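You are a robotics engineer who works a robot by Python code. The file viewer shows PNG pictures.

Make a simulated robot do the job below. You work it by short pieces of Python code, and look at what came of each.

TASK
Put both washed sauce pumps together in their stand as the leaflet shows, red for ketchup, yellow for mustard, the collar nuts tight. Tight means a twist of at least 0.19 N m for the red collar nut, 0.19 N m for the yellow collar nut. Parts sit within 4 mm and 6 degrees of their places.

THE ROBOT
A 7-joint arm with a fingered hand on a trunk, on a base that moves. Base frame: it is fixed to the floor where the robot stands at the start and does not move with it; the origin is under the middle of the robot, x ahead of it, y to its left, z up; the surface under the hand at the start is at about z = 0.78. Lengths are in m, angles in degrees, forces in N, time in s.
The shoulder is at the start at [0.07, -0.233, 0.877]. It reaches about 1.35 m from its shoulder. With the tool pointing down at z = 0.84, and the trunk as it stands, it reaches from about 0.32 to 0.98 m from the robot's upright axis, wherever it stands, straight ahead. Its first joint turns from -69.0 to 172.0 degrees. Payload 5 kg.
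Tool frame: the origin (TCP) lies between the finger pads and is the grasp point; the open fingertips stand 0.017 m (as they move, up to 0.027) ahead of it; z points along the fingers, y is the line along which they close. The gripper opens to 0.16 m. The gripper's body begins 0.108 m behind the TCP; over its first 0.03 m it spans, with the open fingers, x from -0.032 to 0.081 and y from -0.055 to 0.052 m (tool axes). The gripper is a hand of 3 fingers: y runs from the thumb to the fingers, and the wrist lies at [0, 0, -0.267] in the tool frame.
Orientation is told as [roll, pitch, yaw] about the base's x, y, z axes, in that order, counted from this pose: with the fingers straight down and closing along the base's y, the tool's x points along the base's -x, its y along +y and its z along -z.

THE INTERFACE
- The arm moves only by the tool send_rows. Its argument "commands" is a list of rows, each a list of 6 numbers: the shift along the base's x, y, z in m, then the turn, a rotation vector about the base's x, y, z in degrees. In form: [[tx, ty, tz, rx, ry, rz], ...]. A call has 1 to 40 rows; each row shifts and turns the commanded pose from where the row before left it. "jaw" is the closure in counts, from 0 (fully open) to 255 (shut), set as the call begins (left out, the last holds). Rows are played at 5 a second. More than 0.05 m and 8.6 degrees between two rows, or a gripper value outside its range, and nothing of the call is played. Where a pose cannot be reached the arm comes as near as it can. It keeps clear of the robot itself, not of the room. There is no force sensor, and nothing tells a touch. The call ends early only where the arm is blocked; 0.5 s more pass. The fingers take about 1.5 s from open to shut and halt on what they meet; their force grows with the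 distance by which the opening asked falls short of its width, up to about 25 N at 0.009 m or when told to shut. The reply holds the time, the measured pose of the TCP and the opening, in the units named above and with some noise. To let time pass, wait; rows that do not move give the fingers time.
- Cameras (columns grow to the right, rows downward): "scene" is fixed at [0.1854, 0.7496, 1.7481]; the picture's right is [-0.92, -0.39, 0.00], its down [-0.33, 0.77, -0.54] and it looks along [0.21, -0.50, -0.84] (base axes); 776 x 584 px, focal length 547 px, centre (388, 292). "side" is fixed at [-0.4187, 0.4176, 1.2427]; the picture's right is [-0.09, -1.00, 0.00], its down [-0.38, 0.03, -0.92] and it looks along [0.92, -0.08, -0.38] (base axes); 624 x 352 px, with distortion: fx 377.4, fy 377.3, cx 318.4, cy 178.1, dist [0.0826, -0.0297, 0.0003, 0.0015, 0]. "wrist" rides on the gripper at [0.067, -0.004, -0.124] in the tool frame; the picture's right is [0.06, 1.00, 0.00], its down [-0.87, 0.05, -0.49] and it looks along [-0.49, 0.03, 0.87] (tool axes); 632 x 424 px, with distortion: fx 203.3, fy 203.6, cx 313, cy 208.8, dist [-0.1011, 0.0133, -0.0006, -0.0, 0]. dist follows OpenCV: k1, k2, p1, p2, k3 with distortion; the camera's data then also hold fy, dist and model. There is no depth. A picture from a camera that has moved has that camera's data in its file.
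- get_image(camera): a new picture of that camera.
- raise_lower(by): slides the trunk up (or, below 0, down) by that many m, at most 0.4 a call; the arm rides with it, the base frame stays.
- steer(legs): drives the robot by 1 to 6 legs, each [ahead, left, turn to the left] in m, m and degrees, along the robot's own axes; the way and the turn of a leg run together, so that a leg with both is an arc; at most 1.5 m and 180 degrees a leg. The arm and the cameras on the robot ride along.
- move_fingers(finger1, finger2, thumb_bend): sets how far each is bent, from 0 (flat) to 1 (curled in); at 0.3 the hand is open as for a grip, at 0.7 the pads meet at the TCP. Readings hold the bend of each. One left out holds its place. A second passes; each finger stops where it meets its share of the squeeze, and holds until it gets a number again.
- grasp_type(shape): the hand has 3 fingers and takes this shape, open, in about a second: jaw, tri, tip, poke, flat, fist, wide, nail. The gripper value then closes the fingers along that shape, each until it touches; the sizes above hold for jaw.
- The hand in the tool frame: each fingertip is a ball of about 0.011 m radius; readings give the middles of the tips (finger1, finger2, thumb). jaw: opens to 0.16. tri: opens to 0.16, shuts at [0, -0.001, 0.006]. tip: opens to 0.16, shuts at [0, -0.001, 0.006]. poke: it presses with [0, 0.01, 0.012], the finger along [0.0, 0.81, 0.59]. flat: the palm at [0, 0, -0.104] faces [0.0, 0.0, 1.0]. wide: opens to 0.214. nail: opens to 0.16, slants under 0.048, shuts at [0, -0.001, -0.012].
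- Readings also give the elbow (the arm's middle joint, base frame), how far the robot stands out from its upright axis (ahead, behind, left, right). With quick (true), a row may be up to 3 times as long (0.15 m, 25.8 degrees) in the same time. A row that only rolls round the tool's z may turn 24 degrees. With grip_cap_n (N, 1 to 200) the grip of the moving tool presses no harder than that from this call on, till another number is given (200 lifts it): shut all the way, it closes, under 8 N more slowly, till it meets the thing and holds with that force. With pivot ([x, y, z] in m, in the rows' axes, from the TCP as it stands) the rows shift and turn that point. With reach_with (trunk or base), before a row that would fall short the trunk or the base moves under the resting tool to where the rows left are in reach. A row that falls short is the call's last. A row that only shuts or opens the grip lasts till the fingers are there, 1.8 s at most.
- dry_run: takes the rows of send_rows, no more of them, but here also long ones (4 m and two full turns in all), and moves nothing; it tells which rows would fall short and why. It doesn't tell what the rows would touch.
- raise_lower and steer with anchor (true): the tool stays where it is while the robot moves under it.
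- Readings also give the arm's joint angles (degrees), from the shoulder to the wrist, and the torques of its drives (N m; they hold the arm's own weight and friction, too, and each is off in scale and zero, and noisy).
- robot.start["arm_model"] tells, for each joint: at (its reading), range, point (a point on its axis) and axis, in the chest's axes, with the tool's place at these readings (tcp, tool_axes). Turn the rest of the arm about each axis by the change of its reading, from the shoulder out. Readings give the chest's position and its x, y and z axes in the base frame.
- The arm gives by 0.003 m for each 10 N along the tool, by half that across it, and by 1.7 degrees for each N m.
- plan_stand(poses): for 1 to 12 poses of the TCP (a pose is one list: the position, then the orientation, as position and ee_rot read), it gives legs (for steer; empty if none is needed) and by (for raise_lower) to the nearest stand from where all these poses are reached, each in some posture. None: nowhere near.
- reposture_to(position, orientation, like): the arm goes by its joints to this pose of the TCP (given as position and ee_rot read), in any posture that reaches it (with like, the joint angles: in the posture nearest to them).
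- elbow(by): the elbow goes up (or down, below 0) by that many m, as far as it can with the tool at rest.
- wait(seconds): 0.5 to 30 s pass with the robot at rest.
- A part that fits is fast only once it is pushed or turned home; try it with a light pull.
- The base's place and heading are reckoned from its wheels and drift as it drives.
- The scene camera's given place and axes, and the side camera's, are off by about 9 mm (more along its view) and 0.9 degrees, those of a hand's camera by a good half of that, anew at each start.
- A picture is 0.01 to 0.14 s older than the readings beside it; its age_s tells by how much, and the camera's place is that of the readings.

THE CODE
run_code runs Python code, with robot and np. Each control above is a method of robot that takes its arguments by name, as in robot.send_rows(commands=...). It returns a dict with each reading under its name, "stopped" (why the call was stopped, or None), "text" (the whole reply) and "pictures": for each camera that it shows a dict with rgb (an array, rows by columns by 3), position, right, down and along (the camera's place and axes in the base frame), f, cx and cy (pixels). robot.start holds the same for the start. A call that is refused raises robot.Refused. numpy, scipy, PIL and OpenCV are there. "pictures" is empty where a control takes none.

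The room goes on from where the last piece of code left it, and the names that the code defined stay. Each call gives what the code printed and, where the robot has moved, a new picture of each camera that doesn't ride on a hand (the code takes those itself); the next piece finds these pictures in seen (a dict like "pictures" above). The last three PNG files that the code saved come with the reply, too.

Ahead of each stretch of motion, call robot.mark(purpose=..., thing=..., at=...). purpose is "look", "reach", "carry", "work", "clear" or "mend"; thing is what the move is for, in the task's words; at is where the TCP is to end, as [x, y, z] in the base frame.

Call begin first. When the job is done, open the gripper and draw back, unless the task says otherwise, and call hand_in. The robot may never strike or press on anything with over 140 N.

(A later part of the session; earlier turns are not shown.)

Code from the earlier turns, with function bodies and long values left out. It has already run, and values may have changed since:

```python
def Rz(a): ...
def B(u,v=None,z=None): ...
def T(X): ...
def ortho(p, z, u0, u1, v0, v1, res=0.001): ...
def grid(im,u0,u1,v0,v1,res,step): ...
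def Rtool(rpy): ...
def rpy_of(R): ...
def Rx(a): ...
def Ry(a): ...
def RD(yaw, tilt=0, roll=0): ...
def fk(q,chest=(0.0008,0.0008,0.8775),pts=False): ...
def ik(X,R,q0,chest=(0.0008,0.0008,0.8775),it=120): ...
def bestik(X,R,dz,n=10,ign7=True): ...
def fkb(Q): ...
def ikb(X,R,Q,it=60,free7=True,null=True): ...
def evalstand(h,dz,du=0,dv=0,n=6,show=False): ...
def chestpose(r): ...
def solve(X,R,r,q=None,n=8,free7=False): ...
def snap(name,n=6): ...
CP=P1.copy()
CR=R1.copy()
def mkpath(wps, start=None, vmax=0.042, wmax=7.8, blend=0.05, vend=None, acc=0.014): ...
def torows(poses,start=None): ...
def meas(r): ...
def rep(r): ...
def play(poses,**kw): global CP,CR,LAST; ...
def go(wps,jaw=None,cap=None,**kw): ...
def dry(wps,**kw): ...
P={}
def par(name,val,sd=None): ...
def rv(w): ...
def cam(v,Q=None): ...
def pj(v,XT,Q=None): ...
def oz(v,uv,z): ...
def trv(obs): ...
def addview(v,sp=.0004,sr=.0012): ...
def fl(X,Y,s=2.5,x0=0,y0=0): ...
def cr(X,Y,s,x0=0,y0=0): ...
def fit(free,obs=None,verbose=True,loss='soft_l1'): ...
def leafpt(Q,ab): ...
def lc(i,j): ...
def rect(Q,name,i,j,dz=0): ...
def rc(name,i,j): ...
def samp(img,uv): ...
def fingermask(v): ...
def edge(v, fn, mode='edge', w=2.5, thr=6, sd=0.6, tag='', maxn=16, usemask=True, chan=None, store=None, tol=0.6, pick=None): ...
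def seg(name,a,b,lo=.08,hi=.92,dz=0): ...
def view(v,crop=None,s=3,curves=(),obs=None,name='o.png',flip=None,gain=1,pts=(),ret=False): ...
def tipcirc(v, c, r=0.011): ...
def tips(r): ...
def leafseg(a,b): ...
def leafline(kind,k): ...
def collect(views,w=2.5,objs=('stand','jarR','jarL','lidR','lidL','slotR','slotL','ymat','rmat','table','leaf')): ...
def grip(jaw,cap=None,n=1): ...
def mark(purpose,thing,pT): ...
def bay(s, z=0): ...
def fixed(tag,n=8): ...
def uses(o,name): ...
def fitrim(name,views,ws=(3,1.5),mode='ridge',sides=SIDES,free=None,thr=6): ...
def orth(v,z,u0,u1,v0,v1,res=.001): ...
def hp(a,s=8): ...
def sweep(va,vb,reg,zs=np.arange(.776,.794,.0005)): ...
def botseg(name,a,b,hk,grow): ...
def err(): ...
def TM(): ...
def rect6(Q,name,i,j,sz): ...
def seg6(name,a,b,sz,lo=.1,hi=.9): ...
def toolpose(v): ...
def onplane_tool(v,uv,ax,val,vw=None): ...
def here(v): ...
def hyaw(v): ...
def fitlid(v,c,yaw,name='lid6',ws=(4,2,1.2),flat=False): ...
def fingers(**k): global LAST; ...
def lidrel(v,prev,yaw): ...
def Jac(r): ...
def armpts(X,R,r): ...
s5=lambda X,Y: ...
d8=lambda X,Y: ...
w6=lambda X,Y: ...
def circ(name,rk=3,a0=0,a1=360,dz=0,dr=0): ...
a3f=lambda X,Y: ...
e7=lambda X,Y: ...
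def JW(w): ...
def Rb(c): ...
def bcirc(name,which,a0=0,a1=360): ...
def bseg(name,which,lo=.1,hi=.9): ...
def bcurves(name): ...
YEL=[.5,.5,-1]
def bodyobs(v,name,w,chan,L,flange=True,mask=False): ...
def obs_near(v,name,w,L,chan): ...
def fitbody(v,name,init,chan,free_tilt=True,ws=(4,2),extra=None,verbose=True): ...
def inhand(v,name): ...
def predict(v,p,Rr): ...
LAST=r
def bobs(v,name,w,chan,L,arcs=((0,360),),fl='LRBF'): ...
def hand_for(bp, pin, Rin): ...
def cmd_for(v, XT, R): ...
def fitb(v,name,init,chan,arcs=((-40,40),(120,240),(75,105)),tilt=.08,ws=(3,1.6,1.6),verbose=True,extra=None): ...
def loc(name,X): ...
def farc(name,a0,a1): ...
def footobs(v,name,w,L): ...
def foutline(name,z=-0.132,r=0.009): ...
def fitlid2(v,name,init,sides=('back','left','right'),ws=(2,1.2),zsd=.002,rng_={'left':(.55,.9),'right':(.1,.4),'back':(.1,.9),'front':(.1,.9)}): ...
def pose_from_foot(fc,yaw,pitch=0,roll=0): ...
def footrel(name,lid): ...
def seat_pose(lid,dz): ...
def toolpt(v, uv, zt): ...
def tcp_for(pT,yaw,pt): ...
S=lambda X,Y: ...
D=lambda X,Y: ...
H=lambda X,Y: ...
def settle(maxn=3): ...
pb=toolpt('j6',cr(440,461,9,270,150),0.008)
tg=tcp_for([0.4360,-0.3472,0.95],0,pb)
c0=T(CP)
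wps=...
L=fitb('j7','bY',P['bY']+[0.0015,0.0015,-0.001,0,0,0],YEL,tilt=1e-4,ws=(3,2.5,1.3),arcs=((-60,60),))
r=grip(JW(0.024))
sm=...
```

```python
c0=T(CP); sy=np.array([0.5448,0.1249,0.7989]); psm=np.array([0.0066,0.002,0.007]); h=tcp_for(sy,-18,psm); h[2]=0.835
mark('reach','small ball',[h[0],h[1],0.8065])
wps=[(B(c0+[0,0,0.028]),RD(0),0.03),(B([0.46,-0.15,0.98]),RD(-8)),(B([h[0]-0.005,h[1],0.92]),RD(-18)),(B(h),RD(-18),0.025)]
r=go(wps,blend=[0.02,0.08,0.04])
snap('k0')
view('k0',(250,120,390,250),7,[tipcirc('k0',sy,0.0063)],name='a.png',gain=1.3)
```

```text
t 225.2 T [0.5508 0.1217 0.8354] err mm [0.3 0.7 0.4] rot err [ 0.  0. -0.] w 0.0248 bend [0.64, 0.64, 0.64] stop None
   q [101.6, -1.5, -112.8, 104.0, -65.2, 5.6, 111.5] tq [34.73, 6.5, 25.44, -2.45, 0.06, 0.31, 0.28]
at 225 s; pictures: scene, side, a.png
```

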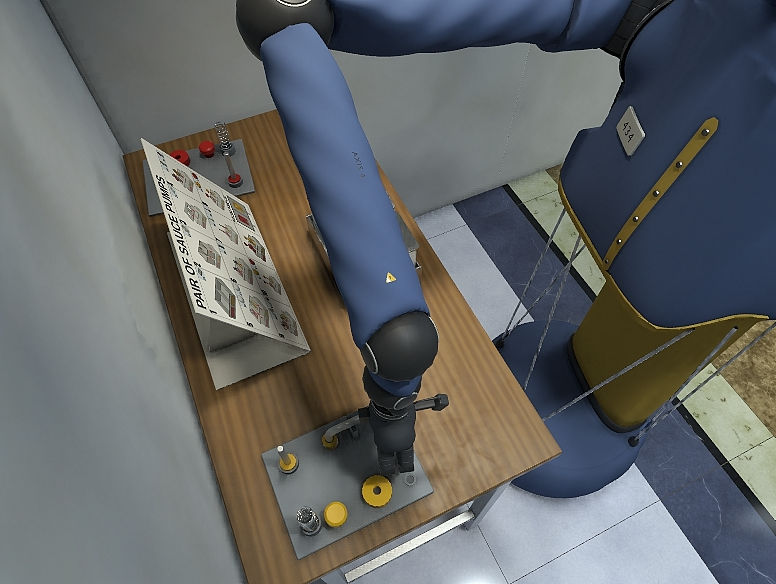

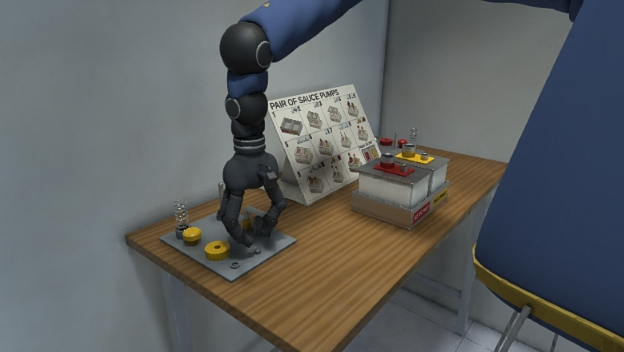

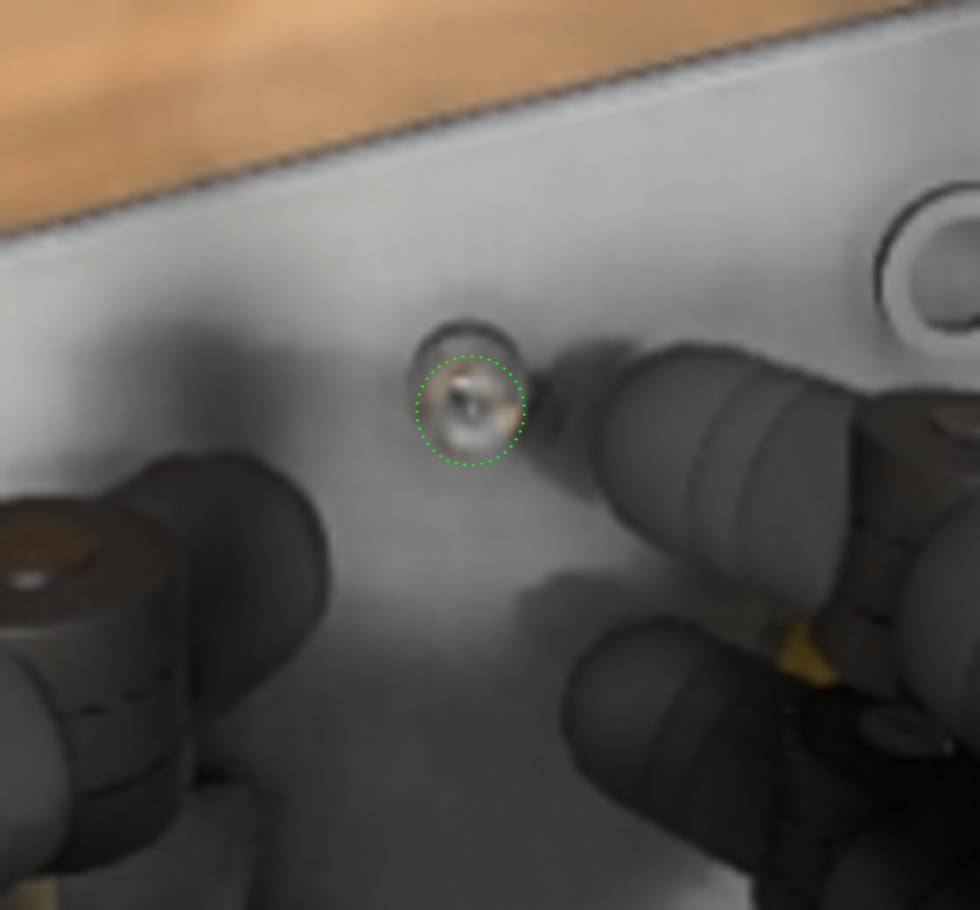

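```python
def sph(v,name,a0,a1):
    # silhouette arc of a ball P[name]=[x,y,z,r] (table frame); angles in the picture, 0=right, 90=down
    c_=cam(v); o=T(c_['position']); rt=T(c_['right']); dn=T(c_['down'])
    def f(Q,t):
        c=Q[name][:3]; r=Q[name][3]; d=c-o; D=np.linalg.norm(d); d=d/D; e1=rt-d*(rt@d); e1/=np.linalg.norm(e1); e2=np.cross(d,e1); e2*=np.sign(e2@dn)
        a=np.radians(a0+(a1-a0)*t)[:,None]; return c-d*r*r/D+r*np.sqrt(1-r*r/D/D)*(np.cos(a)*e1+np.sin(a)*e2)
    return f
def w2t(v,X): Xt,R=toolpose(v); return R.T@(B(X)-Xt)
def t2w(v,p): Xt,R=toolpose(v); return T(Xt+R@np.array(p))
def fitsph(v,name,c,r,arcs,rsd=.001,ws=(3,1.5,1.2),thr=3):
    par(name,list(c)+[r],[.005,.005,1e-5,rsd])
    for w in ws:
        L=[]
        for a0,a1 in arcs: edge(v,sph(v,name,a0,a1),w=w,store=L,usemask=False,thr=thr,sd=.3,maxn=8)
        if not L: print('no edges',name); return []
        SD,pr=fit([name],L,loss='cauchy',verbose=False)
    print(name,'tool',w2t(v,P[name][:3]).round(4),'r',P[name][3].round(4),'rms',np.sqrt(np.mean(np.concatenate(pr)**2)).round(2)); return L
def fittips(v,rd,rsd=.001):
    L=[]; rd=np.array(rd)
    for nm,p,arcs in (('t1',rd[0]+[-.001,.002,0],((110,280),)),('t2',rd[1]+[-.001,.001,0],((110,280),)),('t3',rd[2]+[0,.002,0],((-90,50),))):
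        p[2]=0.005 if nm=='t3' else 0.006
        L+=fitsph(v,nm,t2w(v,p),0.0103,arcs,rsd)
    return L
print(LAST['fingertips'])
L=fittips('k0',LAST['fingertips'])
L+=fitsph('k0','sb',sy,0.006,((-20,200),),ws=(1.5,1))
view('k0',(260,150,380,245),9,[sph('k0',n,0,360) for n in ('t1','t2','t3','sb')],obs=L,name='a.png',gain=1.5)
```

```text
[[0.0146, 0.0231, 0.0067], [-0.0148, 0.0227, 0.0057], [0.0, -0.0243, 0.0053]]
t1 tool [0.0149 0.0231 0.006 ] r 0.0101 rms 0.1
t2 tool [-0.0158  0.024   0.006 ] r 0.0105 rms 0.07
t3 tool [-0.0008 -0.0233  0.005 ] r 0.0118 rms 0.12
sb tool [0.0083 0.0017 0.0349] r 0.0069 rms 0.13
at 225 s; pictures: a.png
```

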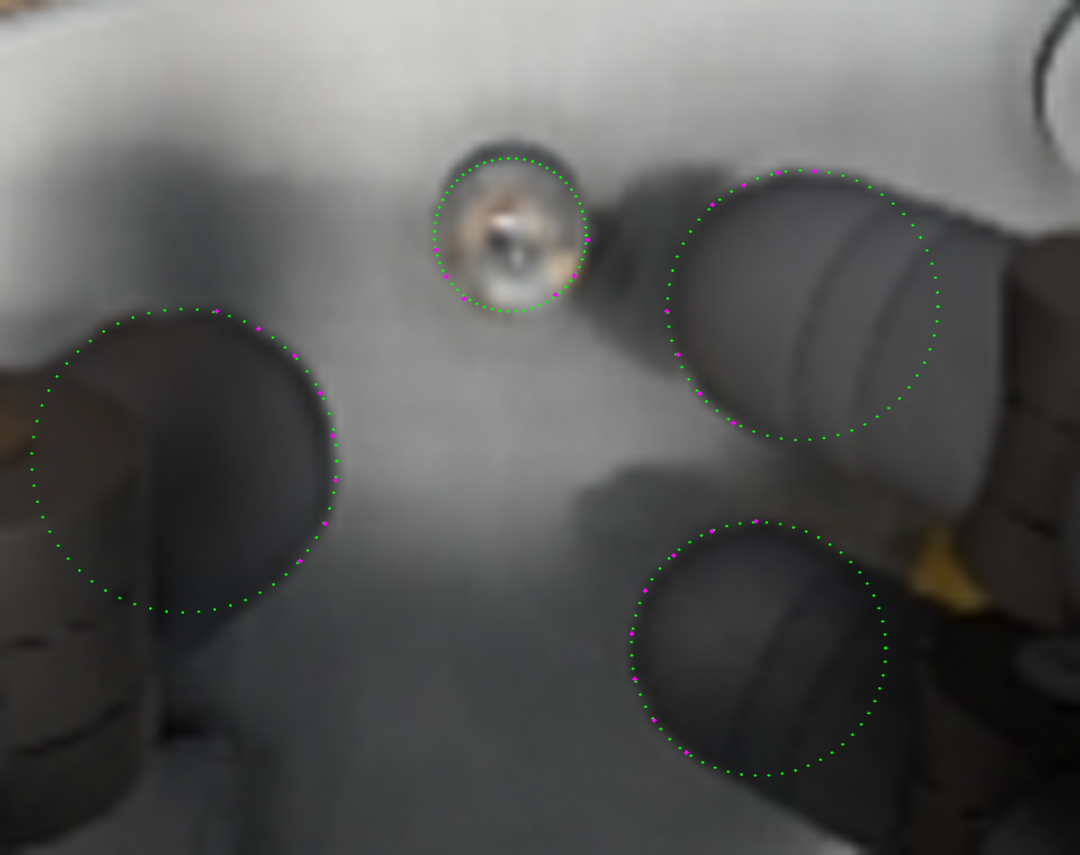

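```python
psm=np.array([0.0072,0.0007,0.007])
sy=oz('k0',[316.5,177.2],0.7989); print(sy)
tgt=tcp_for(sy,-18,psm); tgt[2]=0.8063
Xc,Rc=cmd_for('k0',tgt,RD(-18)); print(T(Xc)-T(CP))
r=go([(Xc+[0,0,0.008],Rc,0.012),(Xc,Rc,0.004)],jaw=JW(0.017),blend=0.004); print(r['fingertips'])
snap('k1'); print(here('k1'))
L=fittips('k1',LAST['fingertips'],rsd=.0003)
par('sb',list(sy)+[0.006])
view('k1',(260,150,380,245),9,[sph('k1',n,0,360) for n in ('t1','t2','t3','sb')],obs=L,name='a.png',gain=2)
```

```text
[0.5439 0.1249 0.7989]
[ 0.0006  0.0011 -0.0275]
t 226.7 T [0.5523 0.1205 0.8066] err mm [ 1.2 -1.6 -0.9] rot err [ 0.2 -0.2 -0.4] w 0.0167 bend [0.66, 0.66, 0.66] stop None
   q [99.4, -1.7, -114.6, 103.0, -63.5, 3.4, 110.6] tq [34.41, 5.34, 25.27, -1.46, 0.13, 0.3, 0.23]
[[0.0147, 0.0193, 0.0059], [-0.0153, 0.0192, 0.0055], [0.0002, -0.0194, 0.006]]
[0.5519 0.1213 0.8065]
t1 tool [0.0148 0.0196 0.006 ] r 0.0103 rms 0.13
t2 tool [-0.0159  0.0198  0.006 ] r 0.0104 rms 0.15
t3 tool [ 0.     -0.0177  0.005 ] r 0.0105 rms 0.46
at 227 s; pictures: scene, side, a.png
```

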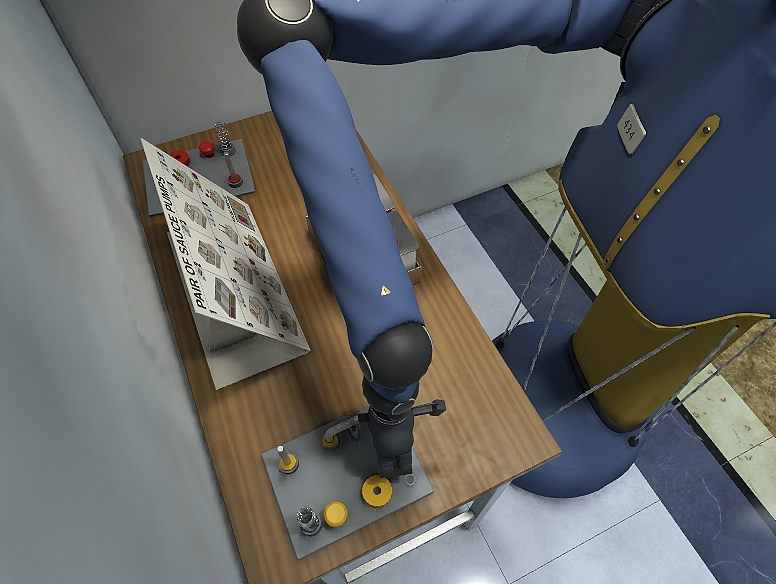

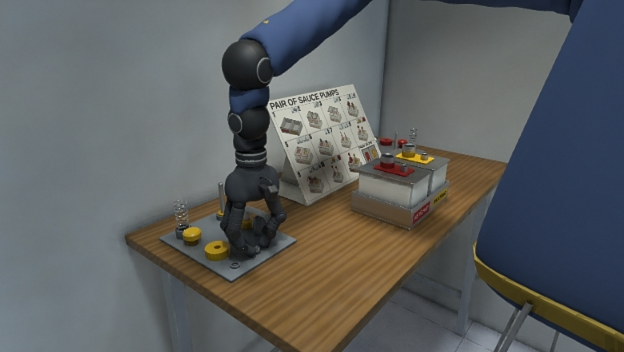

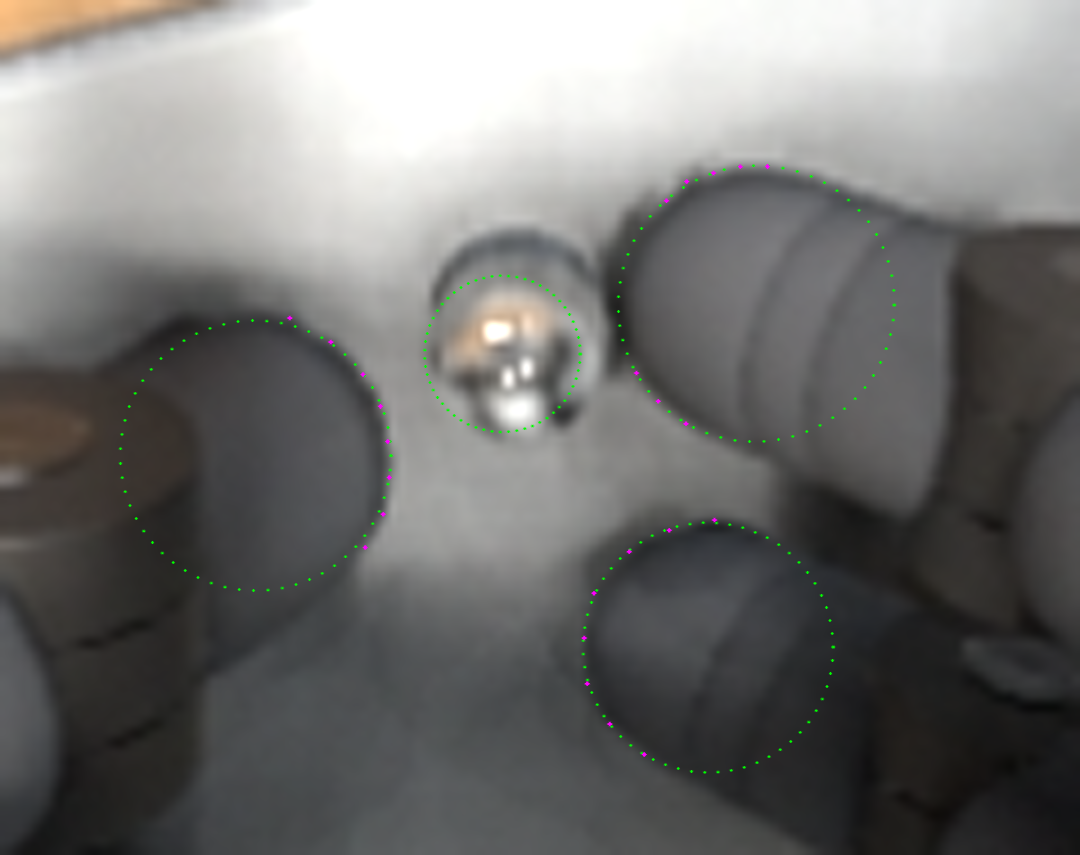

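```python
pb=toolpt('k1',cr(515,358,9,260,150),0.0076); print(pb)
d=np.r_[(pb-np.array([0.0068,0.0007,0]))[:2],0.0005]
r=go([(CP+CR@d,None,0.002)])
snap('k2'); print(here('k2'))
view('k2',(260,150,380,245),9,[tipcirc('k2',t2w('k2',[0.0070,0.0007,0.007]),0.006)],name='a.png',gain=2)
```

```text
[0.0084 0.002  0.0076]
t 227.4 T [0.5522 0.1235 0.8074] err mm [ 2.2 -0.3  0.4] rot err [ 0.3 -0.2 -0.3] w 0.0166 bend [0.66, 0.66, 0.66] stop None
   q [99.4, -1.8, -114.5, 103.0, -63.5, 3.4, 110.8] tq [34.46, 4.27, 25.01, -1.75, -0.02, 0.29, 0.28]
[0.552  0.123  0.8068]
at 227 s; pictures: scene, side, a.png
```

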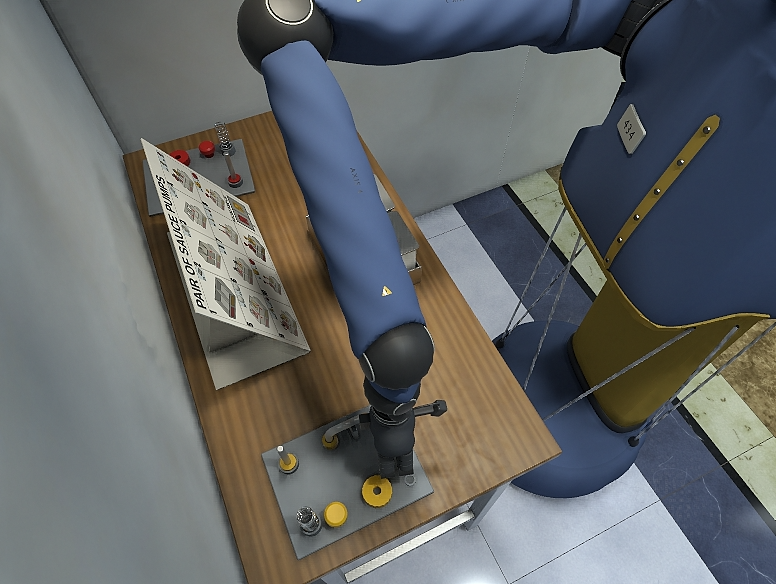

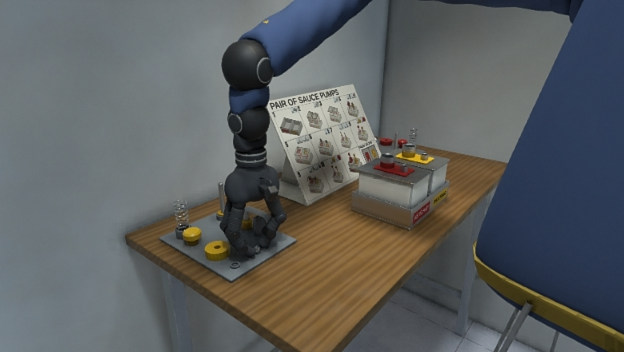

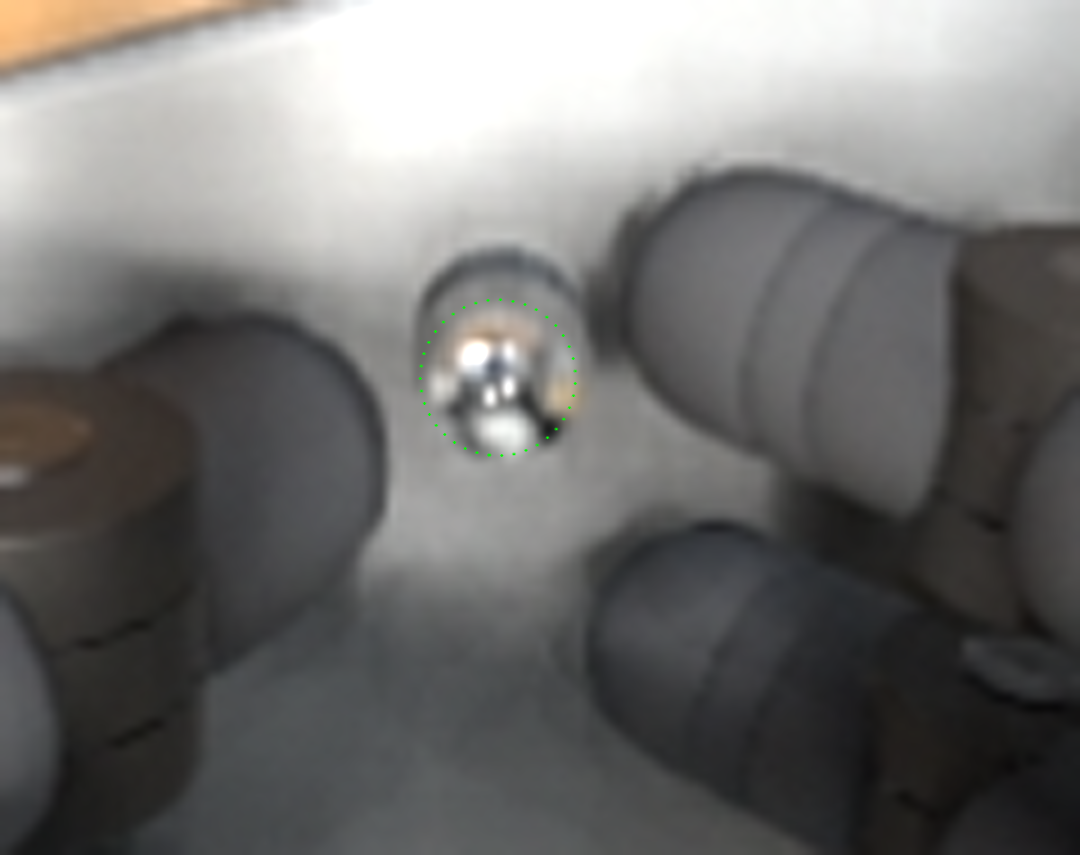

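```python
r=play([(CP-[0,0,0.0013],CR)]*3,jaw=255,grip_cap_n=3); print(r['fingertips']); settle()
snap('k3'); print(here('k3'))
view('k3',(260,150,380,245),9,[tipcirc('k3',t2w('k3',[0.0070,0.0007,0.007]),0.006)],name='a.png',gain=2)
```

```text
t 228.5 T [0.5505 0.1232 0.8081] err mm [ 0.6 -0.6  2.4] rot err [ 0.2 -0.2 -0.3] w 0.0032 bend [0.69, 0.71, 0.68] stop None
   q [99.4, -1.9, -114.5, 102.9, -63.6, 3.4, 110.8] tq [33.08, 5.71, 23.79, -1.66, 0.23, 0.25, 0.23]
[[0.0148, 0.0132, 0.0068], [-0.0151, 0.0075, 0.0058], [0.0006, -0.015, 0.0055]]
   settle 0.0038 [[0.0155, 0.0118, 0.0064], [-0.0147, 0.0089, 0.0047], [0.0005, -0.0135, 0.0053]] [ 0.4 -1.2  2.3]
   settle 0.0038 [[0.0155, 0.0118, 0.0064], [-0.0147, 0.0089, 0.0047], [0.0005, -0.0135, 0.0053]] [ 0.4 -1.   2.3]
[0.5522 0.1231 0.8064]
at 229 s; pictures: scene, side, a.png
```

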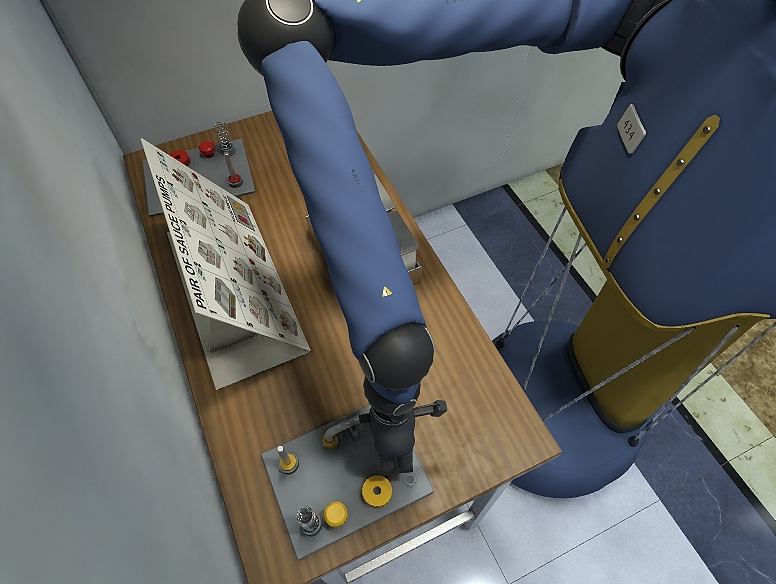

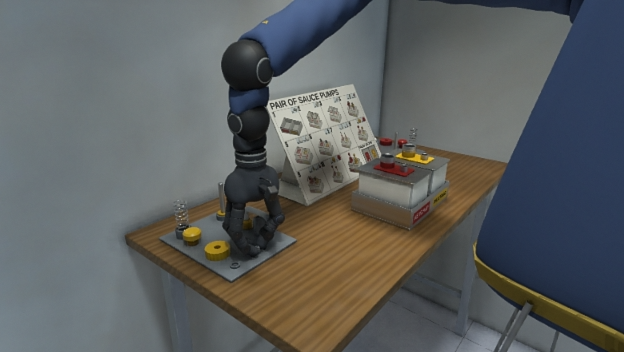

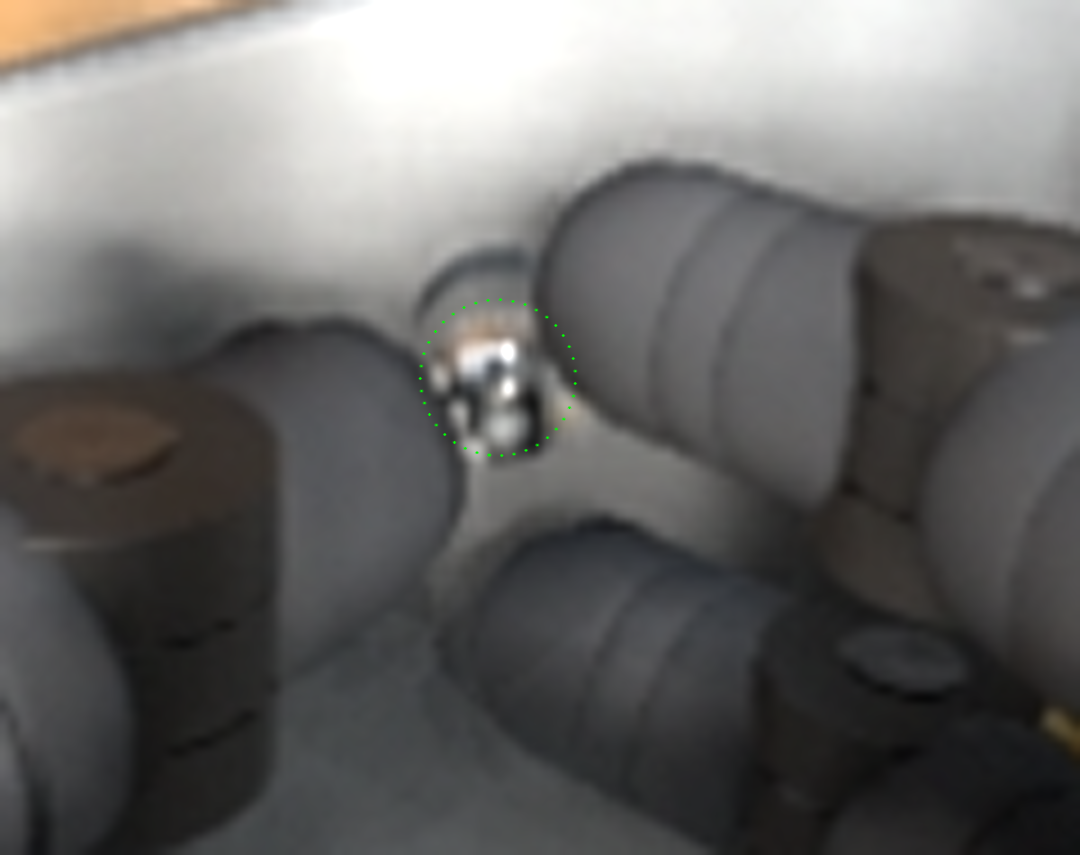

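```python
mark('carry','small ball',[0.395,-0.344,0.936])
r=go([(CP+[0,0,0.010],None,0.004)]); print(r['fingertips'])
snap('k4'); print(here('k4'))
view('k4',(260,150,380,245),9,[tipcirc('k4',t2w('k4',[0.0070,0.0007,0.007]),0.006)],name='a.png',gain=2)
```

```text
t 230.3 T [0.5507 0.1239 0.8177] err mm [0.8 0.1 2. ] rot err [ 0.3 -0.2 -0.3] w 0.0034 bend [0.69, 0.71, 0.69] stop None
   q [99.9, -1.6, -113.9, 103.4, -64.0, 3.8, 111.0] tq [34.03, 5.16, 24.68, -2.28, -0.02, 0.35, 0.15]
[[0.0144, 0.0133, 0.0074], [-0.0147, 0.0089, 0.0047], [0.0005, -0.0135, 0.0053]]
[0.5511 0.1226 0.8169]
at 230 s; pictures: scene, side, a.png
```

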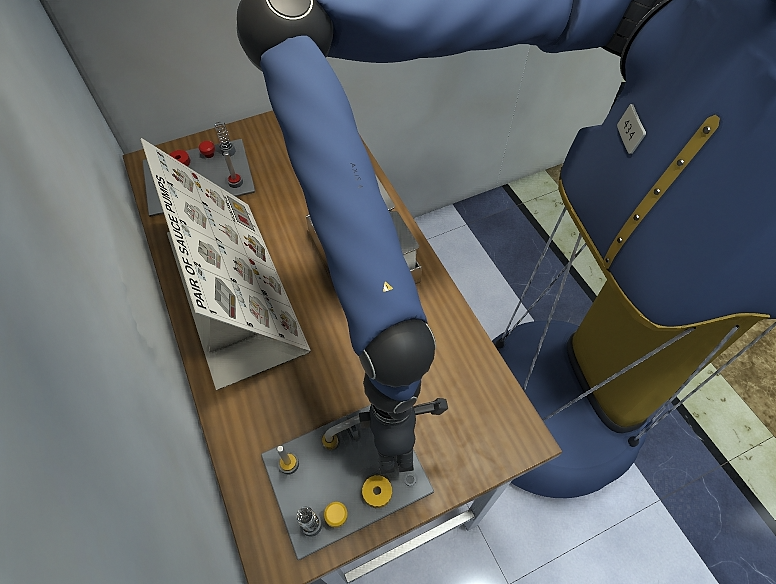

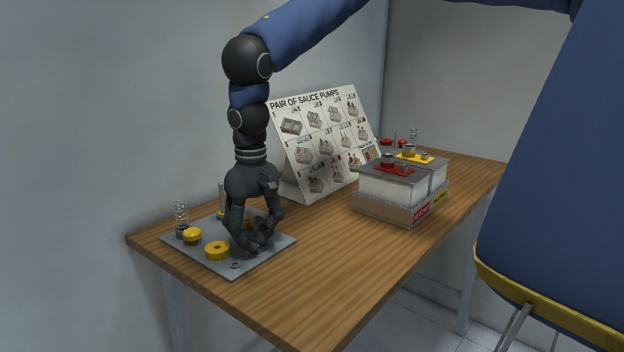

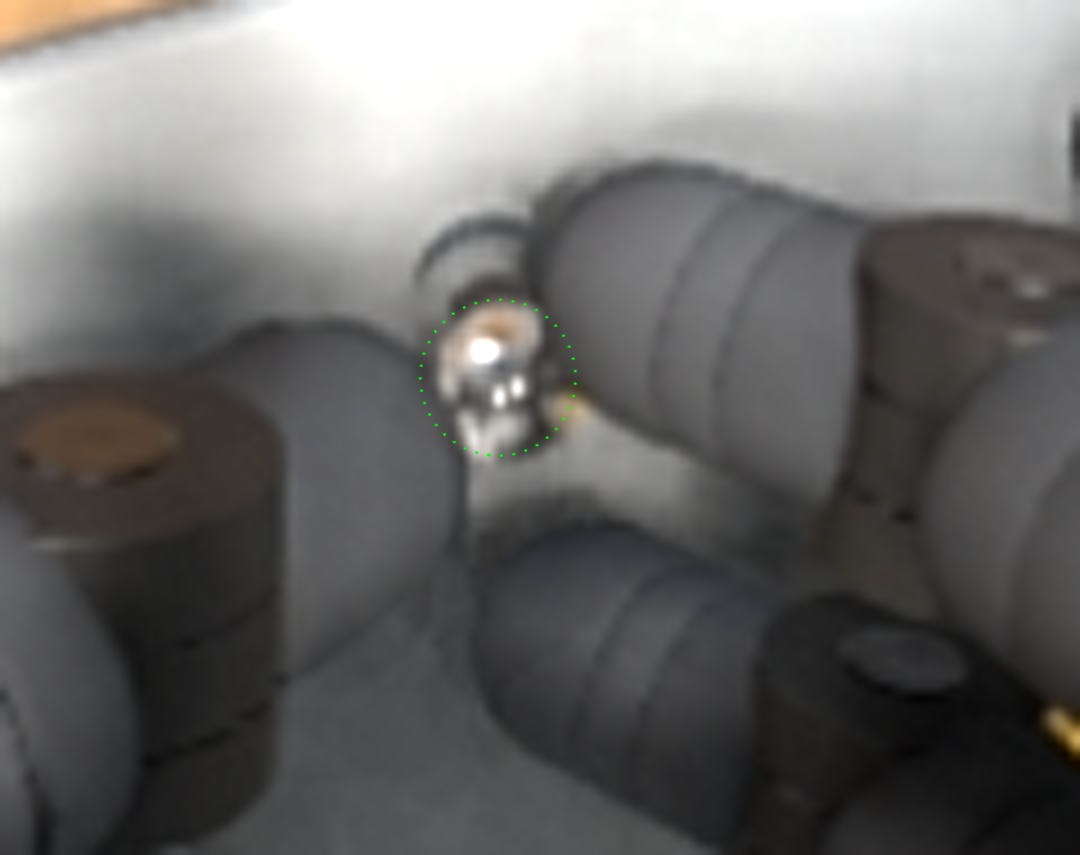

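```python
pb=np.array([0.0066,0.0009,0.008])
def stub(name): return P[name][:3]+Rb(np.r_[P[name][:4],0,0])@np.array([P['bdim'][2],0,P['bdim'][3]])
print(stub('bY'))
tg=tcp_for(stub('bY'),22,pb); tg[2]=0.942; c0=T(CP)
wps=[(B([c0[0],c0[1],0.90]),None,0.025),(B([0.46,-0.05,0.985]),RD(5)),(B([tg[0],tg[1],0.985]),RD(22)),(B(tg),RD(22),0.012)]
r=go(wps,blend=[0.05,0.08,0.025],acc=0.008); print(r['fingertips'])
snap('k5')
def fitb2(v,name,chan,ws=(3,1.6,1.3),arcs=((-50,50),)):
    par(name,np.r_[P[name][:4],0,0],[.003,.003,.0015,.01,1e-4,1e-4])
    for w in ws:
        L=[]; bobs(v,name,w,chan,L,arcs=arcs if w<2 else ())
        SD,pr=fit([name],L,loss='cauchy',verbose=False)
    print(name,P[name][:3].round(4),np.degrees(P[name][3]).round(2),'rms',round(float(np.sqrt(np.mean(np.concatenate(pr)**2))),2),len(L),'neck tool',w2t(v,P[name][:3]).round(4),'stub tool',w2t(v,stub(name)).round(4)); return L
L=fitb2('k5','bY',YEL)
view('k5',(240,130,400,270),7,bcurves('bY')+[tipcirc('k5',t2w('k5',pb),0.006)],obs=L,name='a.png',gain=1.3)
```

```text
[ 0.3878 -0.3453  0.9163]
t 235.1 T [ 0.395  -0.3455  0.9414] err mm [ 0.7 -1.9 -0.6] rot err [-0.1 -0.1 -0.1] w 0.0035 bend [0.69, 0.71, 0.69] stop None
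   q [118.8, 53.4, -122.5, 136.8, -72.2, 4.9, 46.4] tq [24.51, -15.75, 21.06, -1.91, 0.08, 0.3, 0.25]
[[0.0144, 0.0133, 0.0074], [-0.0147, 0.0089, 0.0047], [0.0005, -0.0135, 0.0053]]
bY [ 0.4347 -0.3462  0.9327] 180.05 rms 0.56 6 neck tool [-0.0364 -0.0154  0.0094] stub tool [0.0069 0.002  0.026 ]
at 235 s; pictures: scene, side, a.png
```

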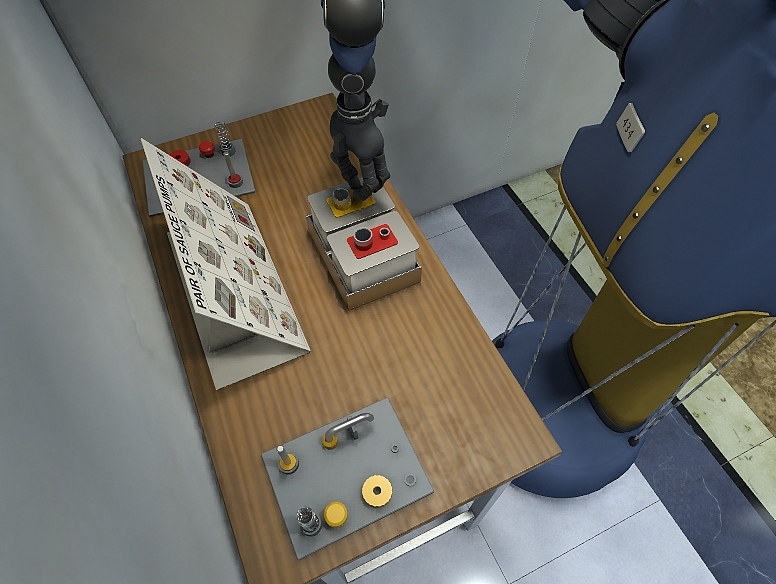

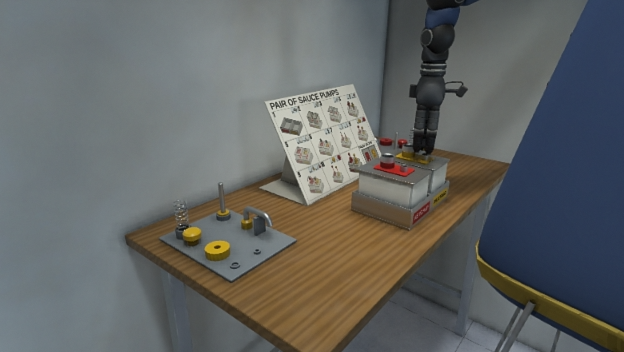

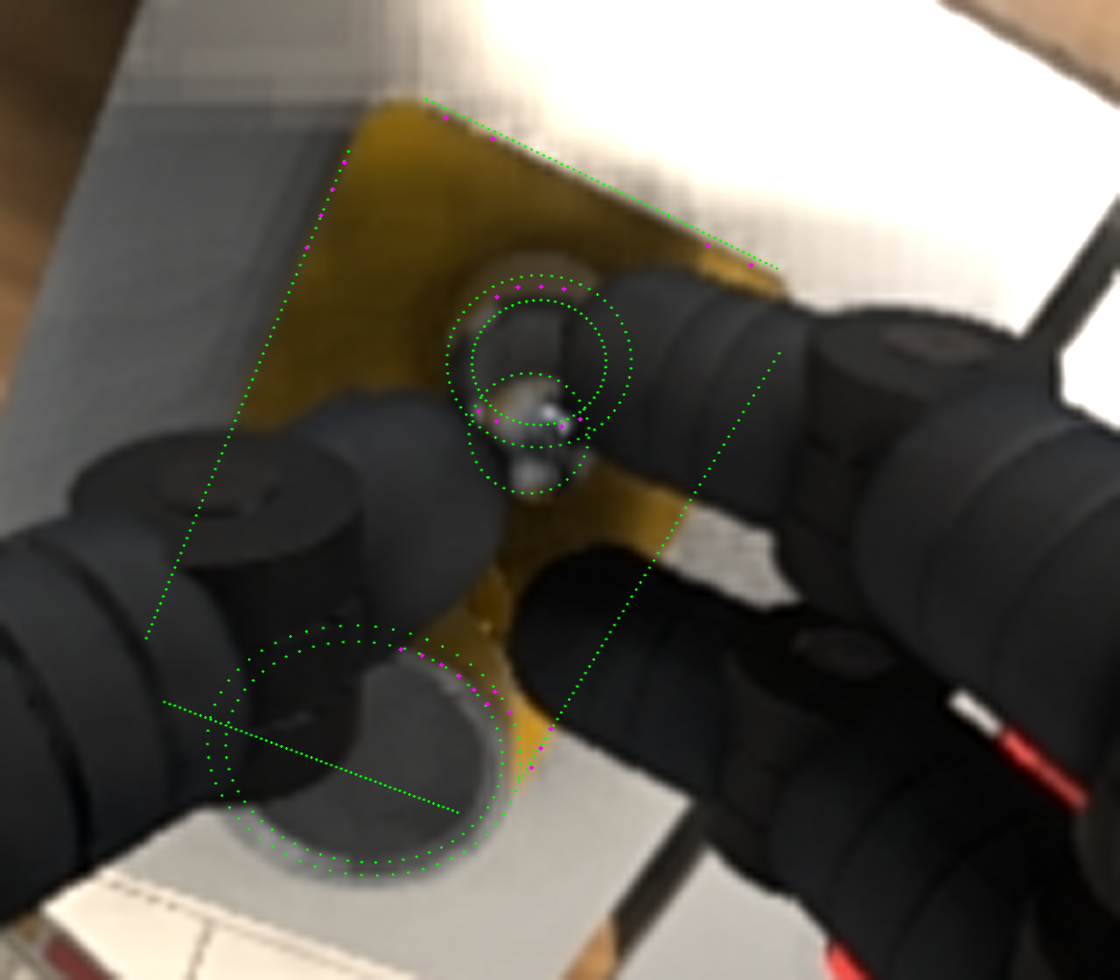

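```python
r=go([(CP+CR@np.array([-0.0004,0.001,0.0085]),None,0.004)])
snap('k6'); L=fitb2('k6','bY',YEL,arcs=((120,240),))
view('k6',(240,130,400,270),7,bcurves('bY')+[tipcirc('k6',t2w('k6',pb),0.006)],obs=L,name='a.png',gain=1.6)
st=w2t('k6',stub('bY'))
if np.linalg.norm((st-pb)[:2])<0.0022:
    mark('clear','small ball',T(CP)+[0,0,0.04])
    r=grip(JW(0.016)); snap('k7')
    view('k7',(240,130,400,270),7,bcurves('bY'),name='b.png',gain=1.6)
```

```text
t 236.1 T [ 0.3955 -0.3445  0.9326] err mm [ 1.2 -2.  -0.9] rot err [-0.1 -0.1 -0.1] w 0.0035 bend [0.69, 0.71, 0.69] stop None
   q [117.9, 53.4, -122.7, 136.7, -71.8, 3.9, 46.3] tq [24.38, -17.04, 21.58, -1.79, 0.01, 0.32, 0.24]
bY [ 0.4345 -0.3463  0.9343] 179.58 rms 0.45 6 neck tool [-0.0373 -0.0164 -0.0008] stub tool [0.0059 0.0013 0.0157]
t 237.4 T [ 0.3954 -0.3445  0.9328] err mm [ 1.1 -1.9 -0.7] rot err [-0.  -0.2 -0.1] w 0.0148 bend [0.66, 0.66, 0.66] stop None
   q [117.9, 53.4, -122.7, 136.7, -71.8, 3.9, 46.3] tq [24.21, -15.59, 21.27, -1.89, -0.05, 0.31, 0.23]
   tips [[0.0152, 0.0195, 0.0069], [-0.0149, 0.0185, 0.0059], [0.0, -0.0201, 0.0054]]
at 237 s; pictures: scene, side, a.png, b.png
```

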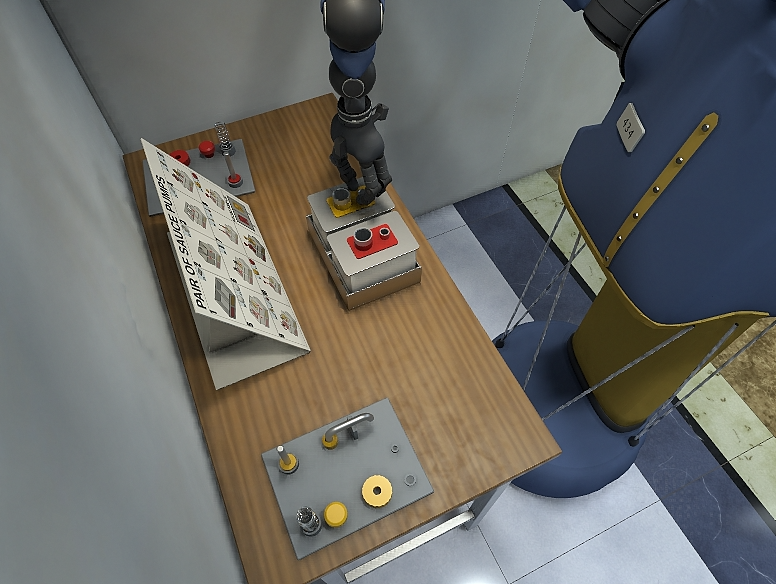

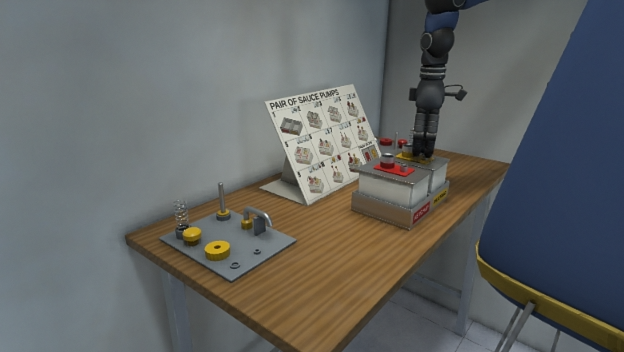

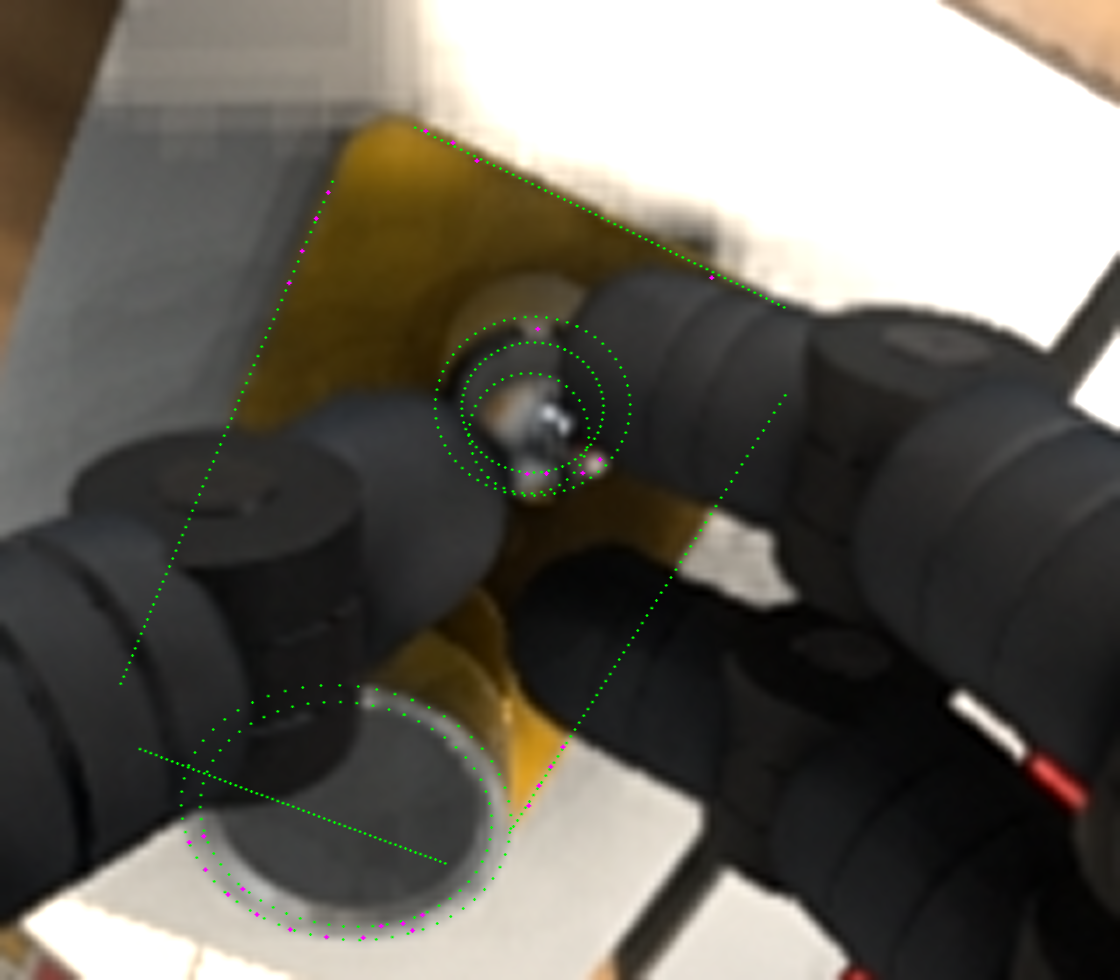

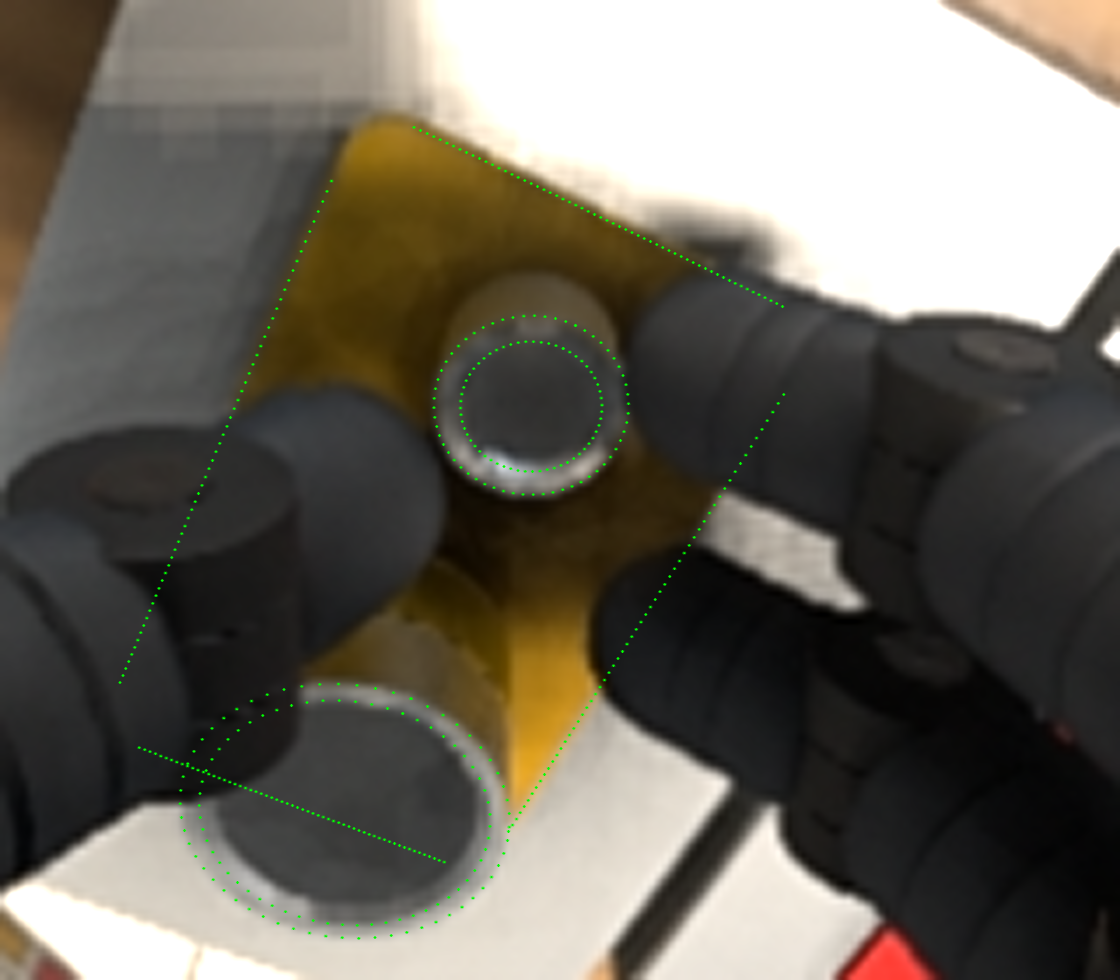

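```python
print('wall',oz('i0',cr(700,549,2.4),0.785),oz('i0',cr(1150,524,2.4),0.785),oz('i0',cr(1400,503,2.4),0.785))
c0=T(CP); sr=np.array([0.7760,-0.7003,0.7993]); psm=np.array([0.0068,0.0007,0.007]); h=tcp_for(sr,-25,psm); h[2]=0.835; print(h)
wps=[(B(c0+[0,0,0.045]),RD(20),0.03),(B([0.56,-0.60,0.985]),RD(-5)),(B([0.72,-0.71,0.96]),RD(-22)),(B([h[0],h[1],0.92]),RD(-25)),(B(h),RD(-25),0.02)]
dry(wps)
```

```text
wall [ 0.8342 -0.7946  0.785 ] [ 0.8369 -0.5772  0.785 ] [ 0.8363 -0.4276  0.785 ]
[ 0.7819 -0.7038  0.835 ]
21 rows: every row is in reach
fingertips at the last pose, as now bent (base frame): [[1.026, 0.113, 0.829], [1.055, 0.123, 0.83], [1.055, 0.082, 0.831]]
at 237 s; pictures: scene, side
```

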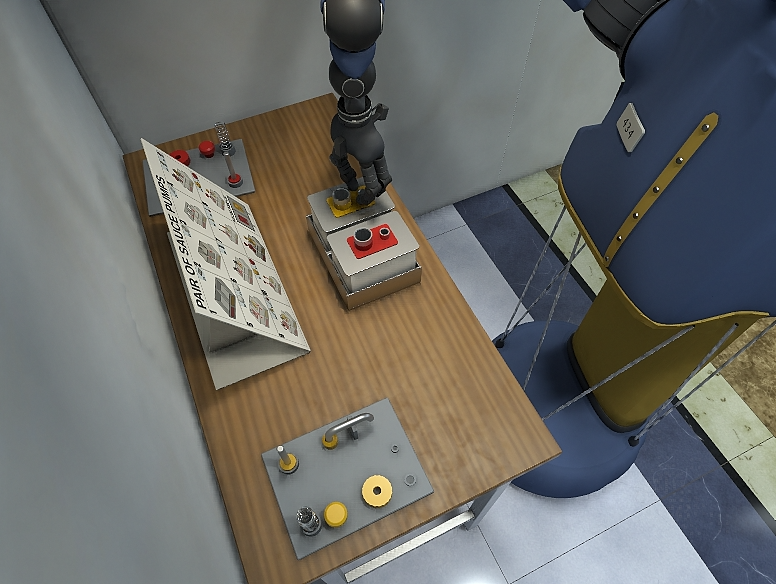

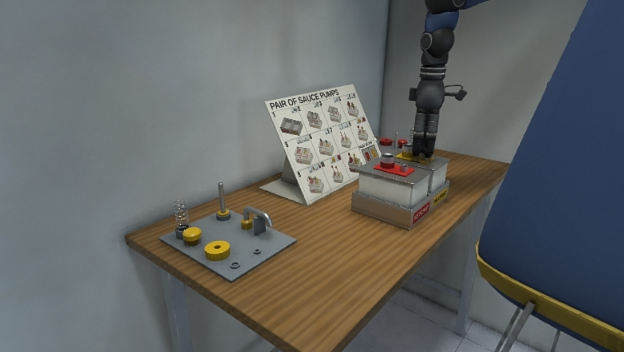

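```python
def bearing(v,uv):
    o=T(cam(v)['position']); p=oz(v,uv,o[2]-0.3); return o[:2],(p-o)[:2]/np.linalg.norm((p-o)[:2])
ls=[bearing('Sx0',cr(150,143,1.8)),bearing('Dx0',cr(771,170,2)),bearing('f6',cr(505,650,2.4)),bearing('i0',cr(200,885,2.4))]
A=np.array([[-d[1],d[0]] for o,d in ls]); b=np.array([[-d[1],d[0]]@o for o,d in ls]); x=np.linalg.lstsq(A,b,rcond=None)[0]; print(x,A@x-b)
fixed('k7'); view('Dk7',(380,0,500,170),6,name='a.png',gain=1.8)
view('Si0',(20,0,220,200),5,name='b.png',gain=1.8)
print(T(LAST['elbow']))
```

```text
[ 0.8325 -0.9194] [-0.0046  0.0096 -0.0028 -0.0028]
[ 0.191  -0.6928  1.4284]
at 237 s; pictures: a.png, b.png
```

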